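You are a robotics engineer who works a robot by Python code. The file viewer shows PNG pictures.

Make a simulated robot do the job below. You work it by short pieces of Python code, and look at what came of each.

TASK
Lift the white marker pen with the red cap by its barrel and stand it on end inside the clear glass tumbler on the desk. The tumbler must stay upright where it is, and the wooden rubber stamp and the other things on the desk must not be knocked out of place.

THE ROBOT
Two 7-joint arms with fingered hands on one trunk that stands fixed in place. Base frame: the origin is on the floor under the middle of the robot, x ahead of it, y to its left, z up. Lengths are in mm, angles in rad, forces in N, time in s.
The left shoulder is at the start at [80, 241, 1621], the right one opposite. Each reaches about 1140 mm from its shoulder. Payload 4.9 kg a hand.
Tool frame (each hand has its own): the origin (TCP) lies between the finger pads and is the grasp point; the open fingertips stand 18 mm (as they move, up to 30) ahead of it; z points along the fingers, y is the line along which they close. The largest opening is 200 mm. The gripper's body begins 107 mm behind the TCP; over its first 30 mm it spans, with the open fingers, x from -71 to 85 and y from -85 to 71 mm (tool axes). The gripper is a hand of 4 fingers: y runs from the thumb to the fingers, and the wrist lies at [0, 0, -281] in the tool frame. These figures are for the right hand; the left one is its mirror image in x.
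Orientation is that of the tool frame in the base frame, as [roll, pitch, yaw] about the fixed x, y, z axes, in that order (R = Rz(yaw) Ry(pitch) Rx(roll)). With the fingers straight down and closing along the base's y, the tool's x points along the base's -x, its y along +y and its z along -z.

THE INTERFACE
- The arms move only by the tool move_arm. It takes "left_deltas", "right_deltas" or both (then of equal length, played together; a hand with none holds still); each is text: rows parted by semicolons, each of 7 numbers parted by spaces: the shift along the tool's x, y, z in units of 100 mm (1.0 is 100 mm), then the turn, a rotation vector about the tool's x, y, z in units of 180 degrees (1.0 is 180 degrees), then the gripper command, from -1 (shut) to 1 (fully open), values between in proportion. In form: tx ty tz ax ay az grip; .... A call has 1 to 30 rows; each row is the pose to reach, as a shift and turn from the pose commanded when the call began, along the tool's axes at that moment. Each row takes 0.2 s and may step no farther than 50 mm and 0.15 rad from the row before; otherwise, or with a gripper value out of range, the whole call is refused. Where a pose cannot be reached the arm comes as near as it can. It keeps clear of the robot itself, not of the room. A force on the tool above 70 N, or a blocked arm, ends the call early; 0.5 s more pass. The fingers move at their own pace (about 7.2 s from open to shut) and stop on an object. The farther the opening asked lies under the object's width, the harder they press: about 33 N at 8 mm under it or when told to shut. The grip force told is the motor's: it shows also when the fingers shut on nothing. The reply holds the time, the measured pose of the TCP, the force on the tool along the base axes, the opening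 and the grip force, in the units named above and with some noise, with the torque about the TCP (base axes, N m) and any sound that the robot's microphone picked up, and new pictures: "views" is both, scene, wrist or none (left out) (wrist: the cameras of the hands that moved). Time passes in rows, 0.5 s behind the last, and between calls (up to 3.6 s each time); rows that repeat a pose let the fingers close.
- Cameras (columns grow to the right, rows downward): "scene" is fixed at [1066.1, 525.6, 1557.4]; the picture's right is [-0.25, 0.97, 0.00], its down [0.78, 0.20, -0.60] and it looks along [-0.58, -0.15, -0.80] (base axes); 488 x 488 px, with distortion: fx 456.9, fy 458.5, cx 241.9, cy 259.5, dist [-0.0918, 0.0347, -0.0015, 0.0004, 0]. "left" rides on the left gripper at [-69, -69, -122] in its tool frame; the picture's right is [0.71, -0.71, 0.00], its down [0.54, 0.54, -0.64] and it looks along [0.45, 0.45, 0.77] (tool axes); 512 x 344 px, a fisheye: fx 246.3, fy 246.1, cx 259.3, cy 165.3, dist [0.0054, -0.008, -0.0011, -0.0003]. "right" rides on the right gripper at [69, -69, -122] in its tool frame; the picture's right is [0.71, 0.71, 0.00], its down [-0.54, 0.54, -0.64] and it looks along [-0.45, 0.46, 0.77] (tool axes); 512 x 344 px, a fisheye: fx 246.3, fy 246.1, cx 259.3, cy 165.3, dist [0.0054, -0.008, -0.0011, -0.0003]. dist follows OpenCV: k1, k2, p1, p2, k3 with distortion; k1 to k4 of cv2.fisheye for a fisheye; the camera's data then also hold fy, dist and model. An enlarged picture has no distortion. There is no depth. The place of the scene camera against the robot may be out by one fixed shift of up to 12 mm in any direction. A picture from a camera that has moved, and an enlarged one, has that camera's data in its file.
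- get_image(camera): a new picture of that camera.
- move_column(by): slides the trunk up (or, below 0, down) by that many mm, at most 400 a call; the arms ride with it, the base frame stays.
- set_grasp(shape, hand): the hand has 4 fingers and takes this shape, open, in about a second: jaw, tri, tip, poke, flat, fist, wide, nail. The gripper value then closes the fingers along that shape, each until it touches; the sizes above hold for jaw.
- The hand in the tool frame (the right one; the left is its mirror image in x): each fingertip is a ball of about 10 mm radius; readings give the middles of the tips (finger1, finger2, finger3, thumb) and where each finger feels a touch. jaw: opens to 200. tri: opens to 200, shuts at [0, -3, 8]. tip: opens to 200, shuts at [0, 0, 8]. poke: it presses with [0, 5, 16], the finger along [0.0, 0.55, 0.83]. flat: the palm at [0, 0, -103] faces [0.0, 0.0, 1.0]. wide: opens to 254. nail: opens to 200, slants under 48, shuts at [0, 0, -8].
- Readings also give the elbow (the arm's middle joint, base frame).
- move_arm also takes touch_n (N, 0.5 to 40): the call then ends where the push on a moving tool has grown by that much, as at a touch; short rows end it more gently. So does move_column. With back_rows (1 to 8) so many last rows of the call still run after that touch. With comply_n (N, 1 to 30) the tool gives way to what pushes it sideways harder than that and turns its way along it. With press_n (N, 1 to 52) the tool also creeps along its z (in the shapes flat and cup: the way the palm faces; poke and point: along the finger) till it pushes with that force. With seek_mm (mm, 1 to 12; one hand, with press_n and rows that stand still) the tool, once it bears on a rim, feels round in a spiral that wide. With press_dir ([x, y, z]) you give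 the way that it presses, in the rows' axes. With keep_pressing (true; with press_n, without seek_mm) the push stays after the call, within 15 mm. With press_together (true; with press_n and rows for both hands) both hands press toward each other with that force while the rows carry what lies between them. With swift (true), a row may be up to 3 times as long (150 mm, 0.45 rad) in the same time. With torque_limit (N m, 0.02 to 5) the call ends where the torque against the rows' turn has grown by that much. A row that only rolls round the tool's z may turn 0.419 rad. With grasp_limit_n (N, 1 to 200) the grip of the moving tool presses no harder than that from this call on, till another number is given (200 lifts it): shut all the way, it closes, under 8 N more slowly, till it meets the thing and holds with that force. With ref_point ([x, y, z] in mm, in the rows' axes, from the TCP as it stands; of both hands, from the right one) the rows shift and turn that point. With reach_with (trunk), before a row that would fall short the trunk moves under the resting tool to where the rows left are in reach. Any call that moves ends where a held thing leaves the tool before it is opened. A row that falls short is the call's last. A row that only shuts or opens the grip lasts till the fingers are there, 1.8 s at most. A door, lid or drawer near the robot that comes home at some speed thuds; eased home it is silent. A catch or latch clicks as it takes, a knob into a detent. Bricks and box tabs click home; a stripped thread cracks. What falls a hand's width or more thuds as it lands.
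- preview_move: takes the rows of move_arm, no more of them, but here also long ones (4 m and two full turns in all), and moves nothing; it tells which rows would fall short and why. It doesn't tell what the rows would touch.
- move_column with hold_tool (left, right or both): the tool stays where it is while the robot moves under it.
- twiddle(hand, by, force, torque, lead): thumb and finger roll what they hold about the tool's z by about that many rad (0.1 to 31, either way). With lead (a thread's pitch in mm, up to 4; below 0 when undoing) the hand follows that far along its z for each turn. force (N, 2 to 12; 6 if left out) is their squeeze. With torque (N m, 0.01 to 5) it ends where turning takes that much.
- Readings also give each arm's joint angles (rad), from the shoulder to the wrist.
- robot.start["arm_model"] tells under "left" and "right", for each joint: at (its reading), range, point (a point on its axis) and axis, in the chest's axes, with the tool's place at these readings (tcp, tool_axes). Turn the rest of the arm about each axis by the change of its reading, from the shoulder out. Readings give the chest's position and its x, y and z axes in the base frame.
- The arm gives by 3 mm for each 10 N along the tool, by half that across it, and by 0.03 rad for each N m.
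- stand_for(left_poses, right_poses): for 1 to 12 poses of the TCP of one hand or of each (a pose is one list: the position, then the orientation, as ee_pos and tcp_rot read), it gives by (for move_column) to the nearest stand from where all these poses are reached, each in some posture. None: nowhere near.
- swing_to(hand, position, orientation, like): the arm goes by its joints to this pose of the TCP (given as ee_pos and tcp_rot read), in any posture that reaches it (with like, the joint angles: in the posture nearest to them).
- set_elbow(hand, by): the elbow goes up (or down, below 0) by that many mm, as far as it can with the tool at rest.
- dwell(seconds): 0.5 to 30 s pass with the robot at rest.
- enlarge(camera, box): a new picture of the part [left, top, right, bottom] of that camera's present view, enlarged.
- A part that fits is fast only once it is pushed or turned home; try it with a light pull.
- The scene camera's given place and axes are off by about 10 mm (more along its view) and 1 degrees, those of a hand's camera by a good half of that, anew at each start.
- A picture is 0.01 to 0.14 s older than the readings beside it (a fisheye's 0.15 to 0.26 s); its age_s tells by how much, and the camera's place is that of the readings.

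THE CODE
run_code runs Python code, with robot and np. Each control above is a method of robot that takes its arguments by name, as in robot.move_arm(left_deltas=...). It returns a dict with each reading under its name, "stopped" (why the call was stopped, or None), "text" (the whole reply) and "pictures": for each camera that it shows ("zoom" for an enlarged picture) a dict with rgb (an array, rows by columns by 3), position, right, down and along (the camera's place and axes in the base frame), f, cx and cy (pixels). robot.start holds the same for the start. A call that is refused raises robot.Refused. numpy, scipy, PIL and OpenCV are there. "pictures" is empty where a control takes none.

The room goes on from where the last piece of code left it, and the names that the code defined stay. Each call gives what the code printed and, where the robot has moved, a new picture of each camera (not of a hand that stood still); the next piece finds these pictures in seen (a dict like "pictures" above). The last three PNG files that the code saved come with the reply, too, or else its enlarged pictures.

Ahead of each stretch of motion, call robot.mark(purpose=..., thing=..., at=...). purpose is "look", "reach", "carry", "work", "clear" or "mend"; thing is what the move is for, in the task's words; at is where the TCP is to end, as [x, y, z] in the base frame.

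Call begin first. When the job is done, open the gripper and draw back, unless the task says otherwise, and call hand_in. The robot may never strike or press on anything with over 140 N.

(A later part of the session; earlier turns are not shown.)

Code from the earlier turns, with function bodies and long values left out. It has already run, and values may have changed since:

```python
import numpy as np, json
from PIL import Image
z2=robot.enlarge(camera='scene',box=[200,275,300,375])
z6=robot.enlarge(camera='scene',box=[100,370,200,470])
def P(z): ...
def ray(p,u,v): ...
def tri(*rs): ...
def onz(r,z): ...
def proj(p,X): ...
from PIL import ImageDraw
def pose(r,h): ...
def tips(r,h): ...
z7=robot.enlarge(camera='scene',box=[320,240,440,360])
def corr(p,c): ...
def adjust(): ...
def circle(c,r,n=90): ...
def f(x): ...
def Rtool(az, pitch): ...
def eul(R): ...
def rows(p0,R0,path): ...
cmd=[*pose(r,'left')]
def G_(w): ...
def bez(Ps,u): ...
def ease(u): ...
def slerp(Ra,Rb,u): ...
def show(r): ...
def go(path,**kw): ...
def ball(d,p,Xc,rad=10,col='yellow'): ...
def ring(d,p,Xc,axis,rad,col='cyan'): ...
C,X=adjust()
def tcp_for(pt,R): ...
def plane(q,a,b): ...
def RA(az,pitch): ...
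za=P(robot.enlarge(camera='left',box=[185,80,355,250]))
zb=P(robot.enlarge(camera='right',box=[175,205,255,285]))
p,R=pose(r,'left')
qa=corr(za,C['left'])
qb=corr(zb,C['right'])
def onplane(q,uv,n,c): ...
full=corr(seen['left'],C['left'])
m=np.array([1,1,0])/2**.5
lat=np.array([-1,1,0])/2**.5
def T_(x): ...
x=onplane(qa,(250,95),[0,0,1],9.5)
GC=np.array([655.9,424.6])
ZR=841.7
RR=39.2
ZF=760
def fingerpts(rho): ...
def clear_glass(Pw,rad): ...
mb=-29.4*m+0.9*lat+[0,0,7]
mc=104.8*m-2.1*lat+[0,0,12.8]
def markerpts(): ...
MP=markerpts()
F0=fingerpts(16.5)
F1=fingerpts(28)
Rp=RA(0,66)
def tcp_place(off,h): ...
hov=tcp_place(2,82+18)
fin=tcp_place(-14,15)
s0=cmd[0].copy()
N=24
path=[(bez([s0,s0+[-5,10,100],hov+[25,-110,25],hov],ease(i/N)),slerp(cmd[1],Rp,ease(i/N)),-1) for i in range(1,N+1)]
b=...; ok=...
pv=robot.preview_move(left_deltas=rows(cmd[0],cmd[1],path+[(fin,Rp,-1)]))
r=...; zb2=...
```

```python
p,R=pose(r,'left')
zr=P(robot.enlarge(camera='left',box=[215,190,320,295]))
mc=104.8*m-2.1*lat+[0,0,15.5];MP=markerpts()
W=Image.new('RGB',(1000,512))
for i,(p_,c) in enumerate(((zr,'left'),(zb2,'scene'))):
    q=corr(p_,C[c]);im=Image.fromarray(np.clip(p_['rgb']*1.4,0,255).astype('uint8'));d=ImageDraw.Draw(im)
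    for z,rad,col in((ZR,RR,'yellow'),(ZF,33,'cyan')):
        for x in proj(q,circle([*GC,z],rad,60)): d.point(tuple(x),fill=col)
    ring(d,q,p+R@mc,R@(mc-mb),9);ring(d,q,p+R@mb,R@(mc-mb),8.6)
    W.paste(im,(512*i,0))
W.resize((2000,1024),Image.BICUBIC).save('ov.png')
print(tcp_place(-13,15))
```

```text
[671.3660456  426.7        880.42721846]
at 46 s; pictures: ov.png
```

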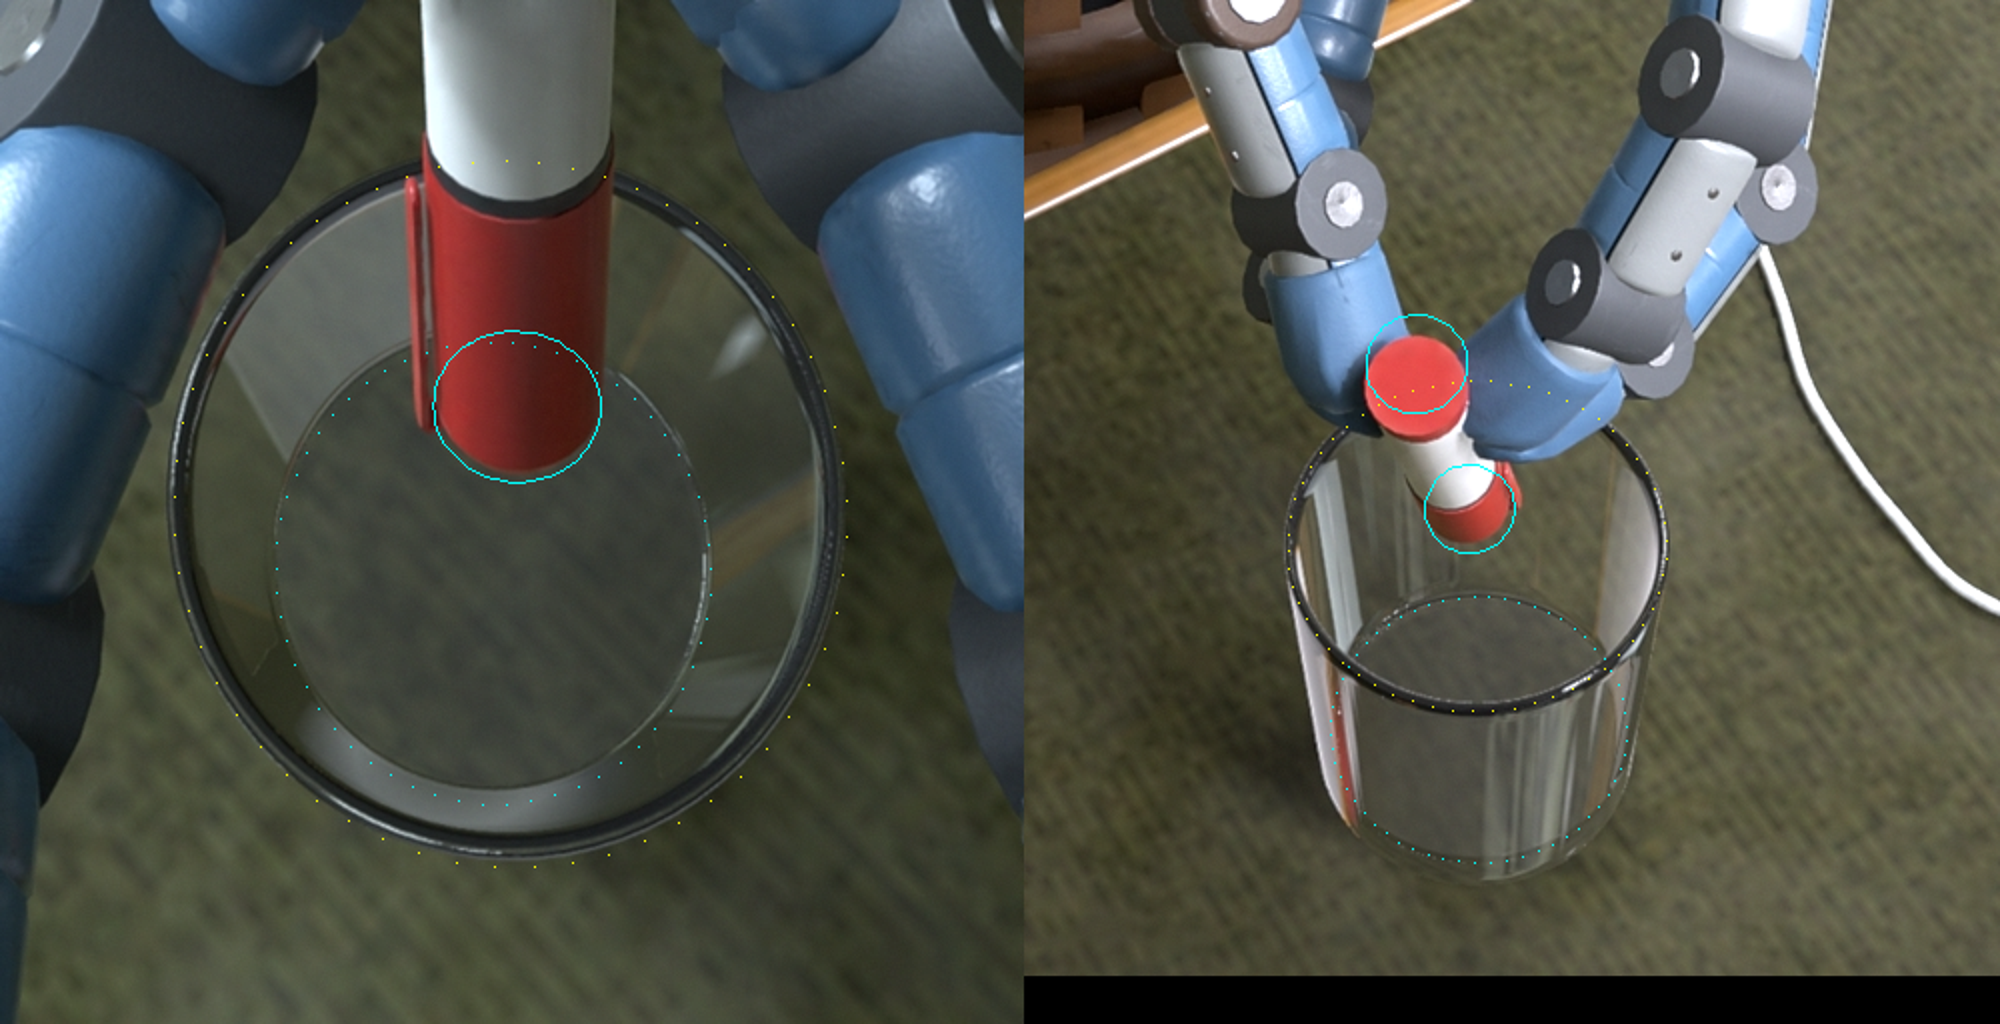

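```python
s0=cmd[0].copy();fin=np.array([670.3,427,878.0])
us=[.03,.08,.135,.19,.245,.30,.355,.41,.465,.52,.575,.63,.685,.74,.795,.85,.9,.945,.98,1]
r=go([(s0+(fin-s0)*u,Rp,-1) for u in us],touch_n=2.5)
za3=P(robot.enlarge(camera='left',box=[175,80,365,270]))
zb3=P(robot.enlarge(camera='scene',box=[195,255,305,365]))
W=Image.new('RGB',(1000,512))
for i,p_ in enumerate((za3,zb3)): W.paste(Image.fromarray(p_['rgb']),(512*i,0))
W.resize((1500,768),Image.BICUBIC).save('cmp.png')
p,R=pose(r,'left')
for rho in(16.5,24,26,28,32): F=fingerpts(rho);print(rho,clear_glass(p+F[:,:3]@R.T,F[:,3]).round(1))
print('cap over floor',(p+MP@R.T)[:,2].min()-ZF)
```

```text
time: 50.0
left_ee_pos: [669.9, 426.8, 880.9]
left_tcp_rot: [-2.133, 0.704, -1.959]
left_ft_force: [-0.5, 0.7, -1.4]
left_wrist_torque: [0.0, 0.01, -0.01]
left_width: 28.4
left_grasp_force: 15.7
left_shape: jaw
left_fingertips: [[-16.1, 3.0, 4.5], [-3.1, 16.2, 4.7], [16.5, -2.7, 4.6], [-0.8, -19.3, 5.0]]
left_touch: [[-12.9, -2.8, 8.3], [2.0, 11.6, 8.8], [13.1, 2.2, 8.9], [-4.1, -14.7, 7.7]]
left_joint angles: [-0.44, -0.25, 0.744, 1.737, 0.761, -0.487, 1.696]
left_elbow: [19.3, 298.6, 1045.1]
right_ee_pos: [496.2, 37.6, 906.2]
right_tcp_rot: [-3.14, -0.001, -3.141]
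right_ft_force: [-0.6, -0.8, 0.4]
right_wrist_torque: [-0.02, -0.01, 0.01]
right_width: 199.8
right_grasp_force: 0.1
right_shape: jaw
right_fingertips: [[109.0, 0.1, 7.8], [0.8, 109.5, 7.3], [-109.0, 0.0, 8.3], [-0.3, -110.4, 8.5]]
right_joint angles: [-0.628, 0.15, 0.04, 1.862, -0.007, -2.012, -0.986]
right_elbow: [168.5, -179.4, 1052.6]
left joints allow a turn about the tool's z of: [6.283, -1.396]
trunk travel left (down, up): [-503.0, 337.0]
chest position: [4.1, 1.1, 1486.2]
chest axes: [[1.0, 0.0, -0.0024], [0.0, 1.0, -0.0014], [0.0024, 0.0014, 1.0]]
cmd [670.3 427.  878. ] [-2.133  0.702 -1.957]
16.5 5.7
24 3.0
26 2.3
28 1.5
32 -0.3
cap over floor 15.461826473362635
at 50 s; pictures: scene, left, cmp.png
```

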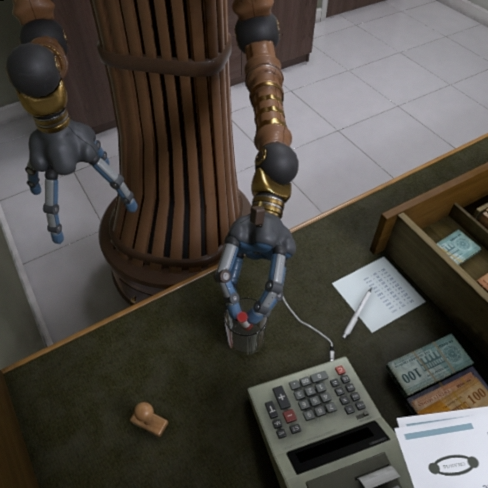

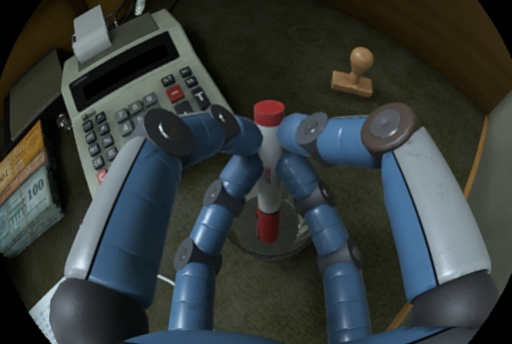

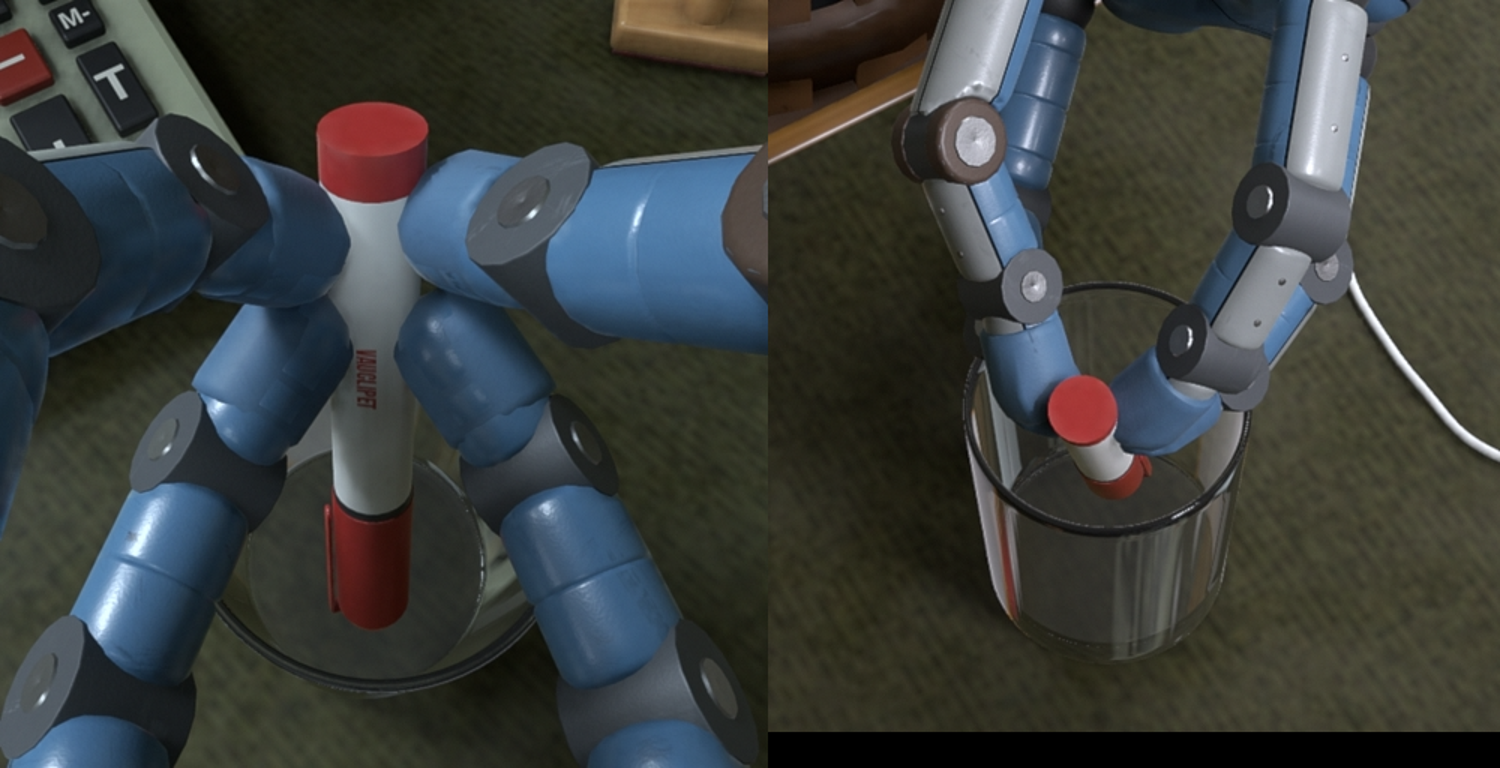

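```python
robot.mark(purpose='clear',thing='white marker pen with the red cap',at=[600,440,1010])
r=go([(cmd[0],Rp,G_(33))])
za3=P(robot.enlarge(camera='left',box=[175,80,365,270]))
zb3=P(robot.enlarge(camera='scene',box=[195,255,305,365]))
W=Image.new('RGB',(1000,512))
for i,p_ in enumerate((za3,zb3)): W.paste(Image.fromarray(p_['rgb']),(512*i,0))
W.resize((1500,768),Image.BICUBIC).save('cmp.png')
```

```text
time: 51.1
left_ee_pos: [670.5, 427.6, 881.5]
left_tcp_rot: [-2.133, 0.704, -1.959]
left_ft_force: [-0.4, 0.2, 0.0]
left_mean force: [0.27, -0.04, -0.1]
left_wrist_torque: [-0.03, -0.03, 0.01]
left_width: 32.3
left_grasp_force: 0.2
left_shape: jaw
left_fingertips: [[-24.2, 1.1, 7.3], [-1.4, 23.5, 6.9], [23.8, -0.9, 7.6], [-0.1, -23.9, 6.4]]
left_joint angles: [-0.44, -0.248, 0.745, 1.737, 0.764, -0.489, 1.693]
left_elbow: [19.3, 298.6, 1045.1]
right_ee_pos: [496.2, 37.6, 906.2]
right_tcp_rot: [-3.14, -0.001, -3.141]
right_ft_force: [0.4, 0.3, -0.3]
right_mean force: [-0.1, -0.01, -0.04]
right_wrist_torque: [0.0, -0.02, 0.02]
right_width: 199.8
right_grasp_force: 0.1
right_shape: jaw
right_fingertips: [[109.0, 0.1, 7.8], [0.8, 109.5, 7.3], [-109.0, 0.0, 8.3], [-0.3, -110.4, 8.5]]
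right_joint angles: [-0.628, 0.15, 0.04, 1.862, -0.007, -2.012, -0.986]
right_elbow: [168.5, -179.4, 1052.6]
left joints allow a turn about the tool's z of: [6.283, -1.396]
trunk travel left (down, up): [-503.0, 337.0]
chest position: [4.1, 1.1, 1486.2]
chest axes: [[1.0, 0.0, -0.0024], [0.0, 1.0, -0.0014], [0.0024, 0.0014, 1.0]]
cmd [670.3 427.  878. ] [-2.133  0.702 -1.957]
at 51 s; pictures: scene, left, cmp.png
```

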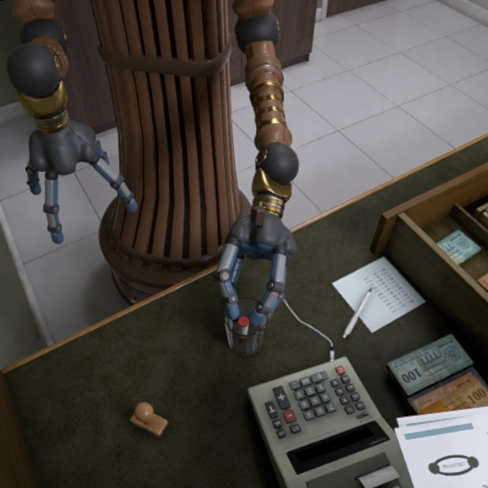

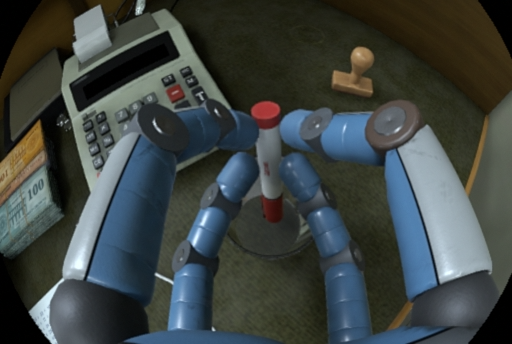

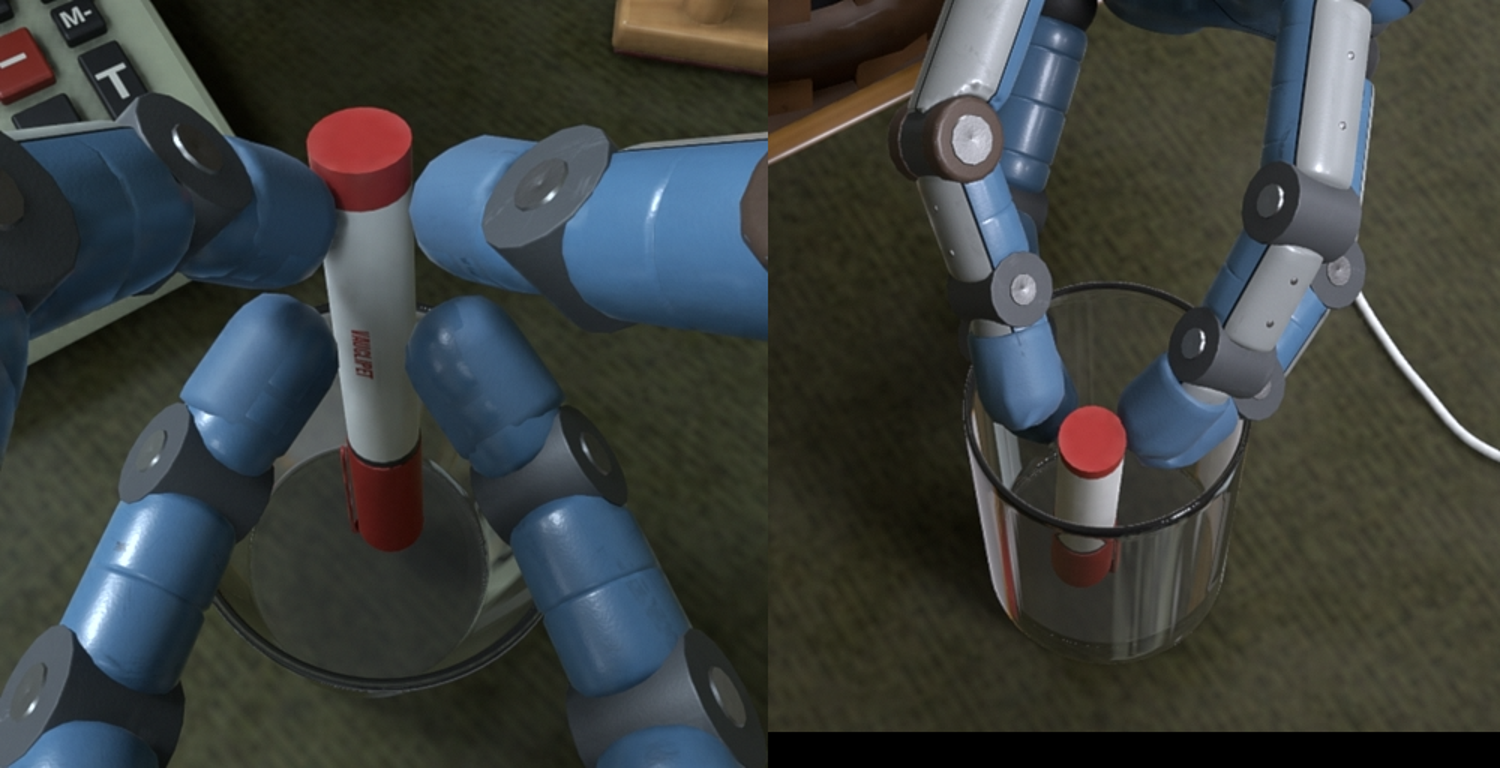

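```python
s0=cmd[0].copy();end=np.array([595,435,1020.]);N=20
robot.mark(purpose='clear',thing='white marker pen with the red cap',at=[595,435,1020])
path=[(bez([s0,s0+[-40,0,45],end],ease(i/N)),slerp(Rp,RA(0,52),ease(i/N)**2),G_(33 if i<3 else 37 if i<5 else 200)) for i in range(1,N+1)]
pv=robot.preview_move(left_deltas=rows(cmd[0],cmd[1],path));print(pv['text'])
if 'every row is in reach' in pv['text']: r=go(path)
```

```text
every row is in reach
left fingertips at the last pose, as now bent (base frame): [[611.0, 452.0, 1031.0], [591.0, 452.0, 1005.0], [591.0, 417.0, 1005.0], [611.0, 418.0, 1031.0]]
time: 55.4
left_ee_pos: [595.5, 434.4, 1022.9]
left_tcp_rot: [-2.402, 0.591, -2.124]
left_ft_force: [0.0, -0.3, -0.2]
left_wrist_torque: [0.02, 0.0, -0.01]
left_width: 198.9
left_grasp_force: 0.0
left_shape: jaw
left_fingertips: [[-109.2, 0.3, 7.7], [-0.7, 109.8, 7.6], [110.0, -0.3, 8.0], [-0.3, -110.7, 7.3]]
left_joint angles: [-0.349, -0.26, 0.796, 2.232, 0.497, -1.169, 2.028]
left_elbow: [9.1, 299.2, 1046.5]
right_ee_pos: [495.0, 38.7, 906.2]
right_tcp_rot: [-3.14, -0.001, -3.141]
right_ft_force: [0.5, 0.1, 0.5]
right_wrist_torque: [-0.03, 0.01, 0.03]
right_width: 199.8
right_grasp_force: 0.1
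right_shape: jaw
right_fingertips: [[109.0, 0.1, 7.8], [0.8, 109.5, 7.3], [-109.0, 0.0, 8.3], [-0.3, -110.4, 8.5]]
right_joint angles: [-0.628, 0.15, 0.04, 1.864, -0.007, -2.014, -0.986]
right_elbow: [165.9, -178.9, 1047.2]
left joints allow a turn about the tool's z of: [6.283, -1.047]
trunk travel left (down, up): [-503.0, 337.0]
chest position: [3.8, 1.2, 1485.8]
chest axes: [[1.0, 0.0, -0.0022], [0.0, 1.0, -0.0014], [0.0022, 0.0014, 1.0]]
cmd [ 595.  435. 1020.] [-2.406  0.591 -2.123]
at 55 s; pictures: scene, left
```

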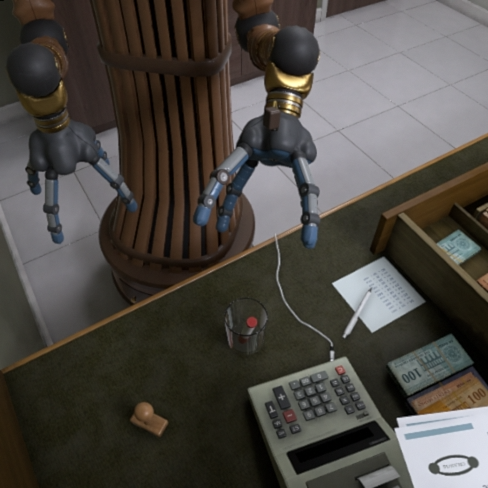

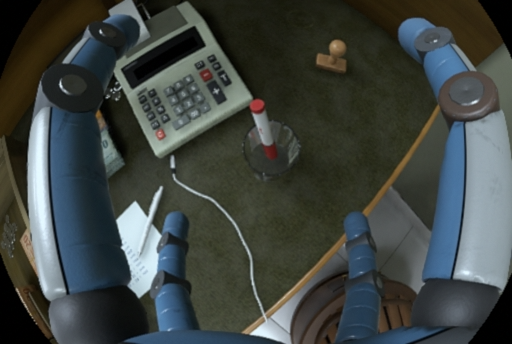

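```python
zg=P(robot.enlarge(camera='scene',box=[200,275,300,375]));zs=P(robot.enlarge(camera='scene',box=[100,370,200,470]));zl=P(robot.enlarge(camera='left',box=[220,90,320,190]));zq=P(robot.enlarge(camera='scene',box=[320,240,440,360]))
W=Image.new('RGB',(1976,976))
for i,p_ in enumerate((P(z2),P(z6),P(z7),zg,zs,zq)): W.paste(Image.fromarray(p_['rgb']),(488*(i%3),488*(i//3)))
W.paste(Image.fromarray(zl['rgb']),(1464,0));W.save('end.png')
```

```text
at 55 s; pictures: end.png
```

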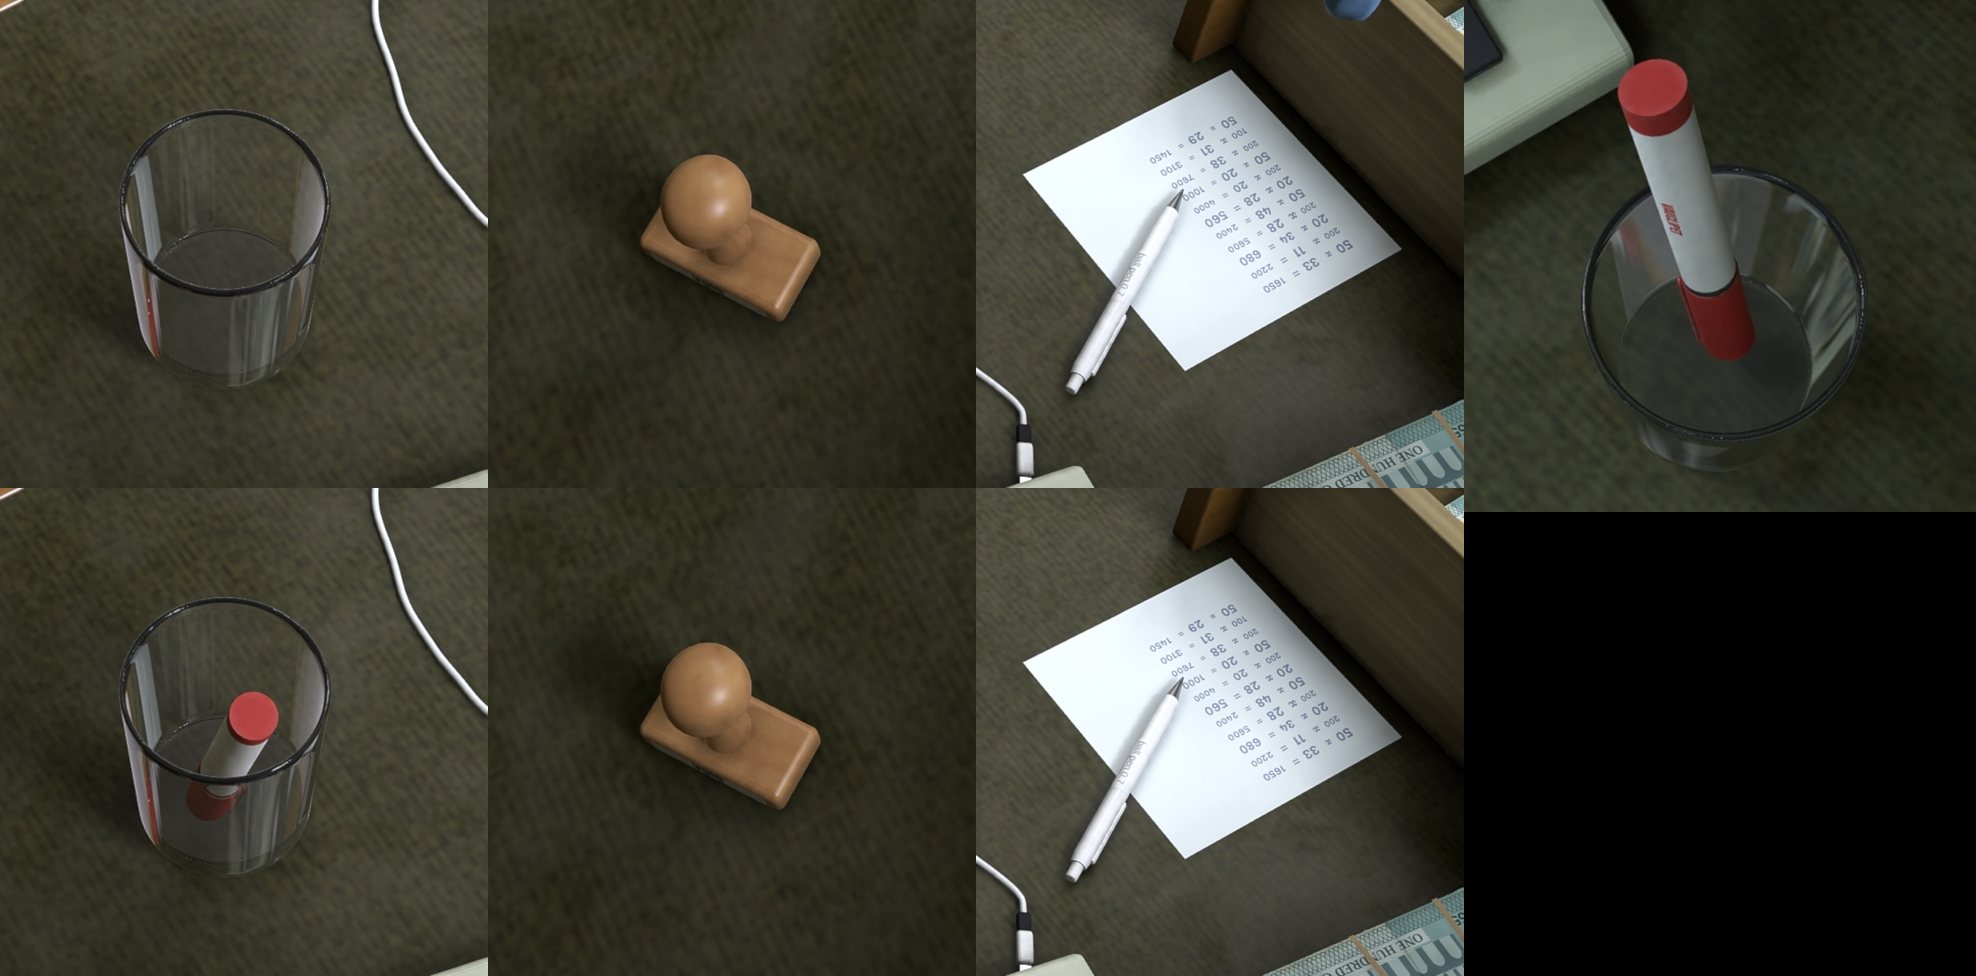

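Request:
hand_in()

```text
Handed in.
```

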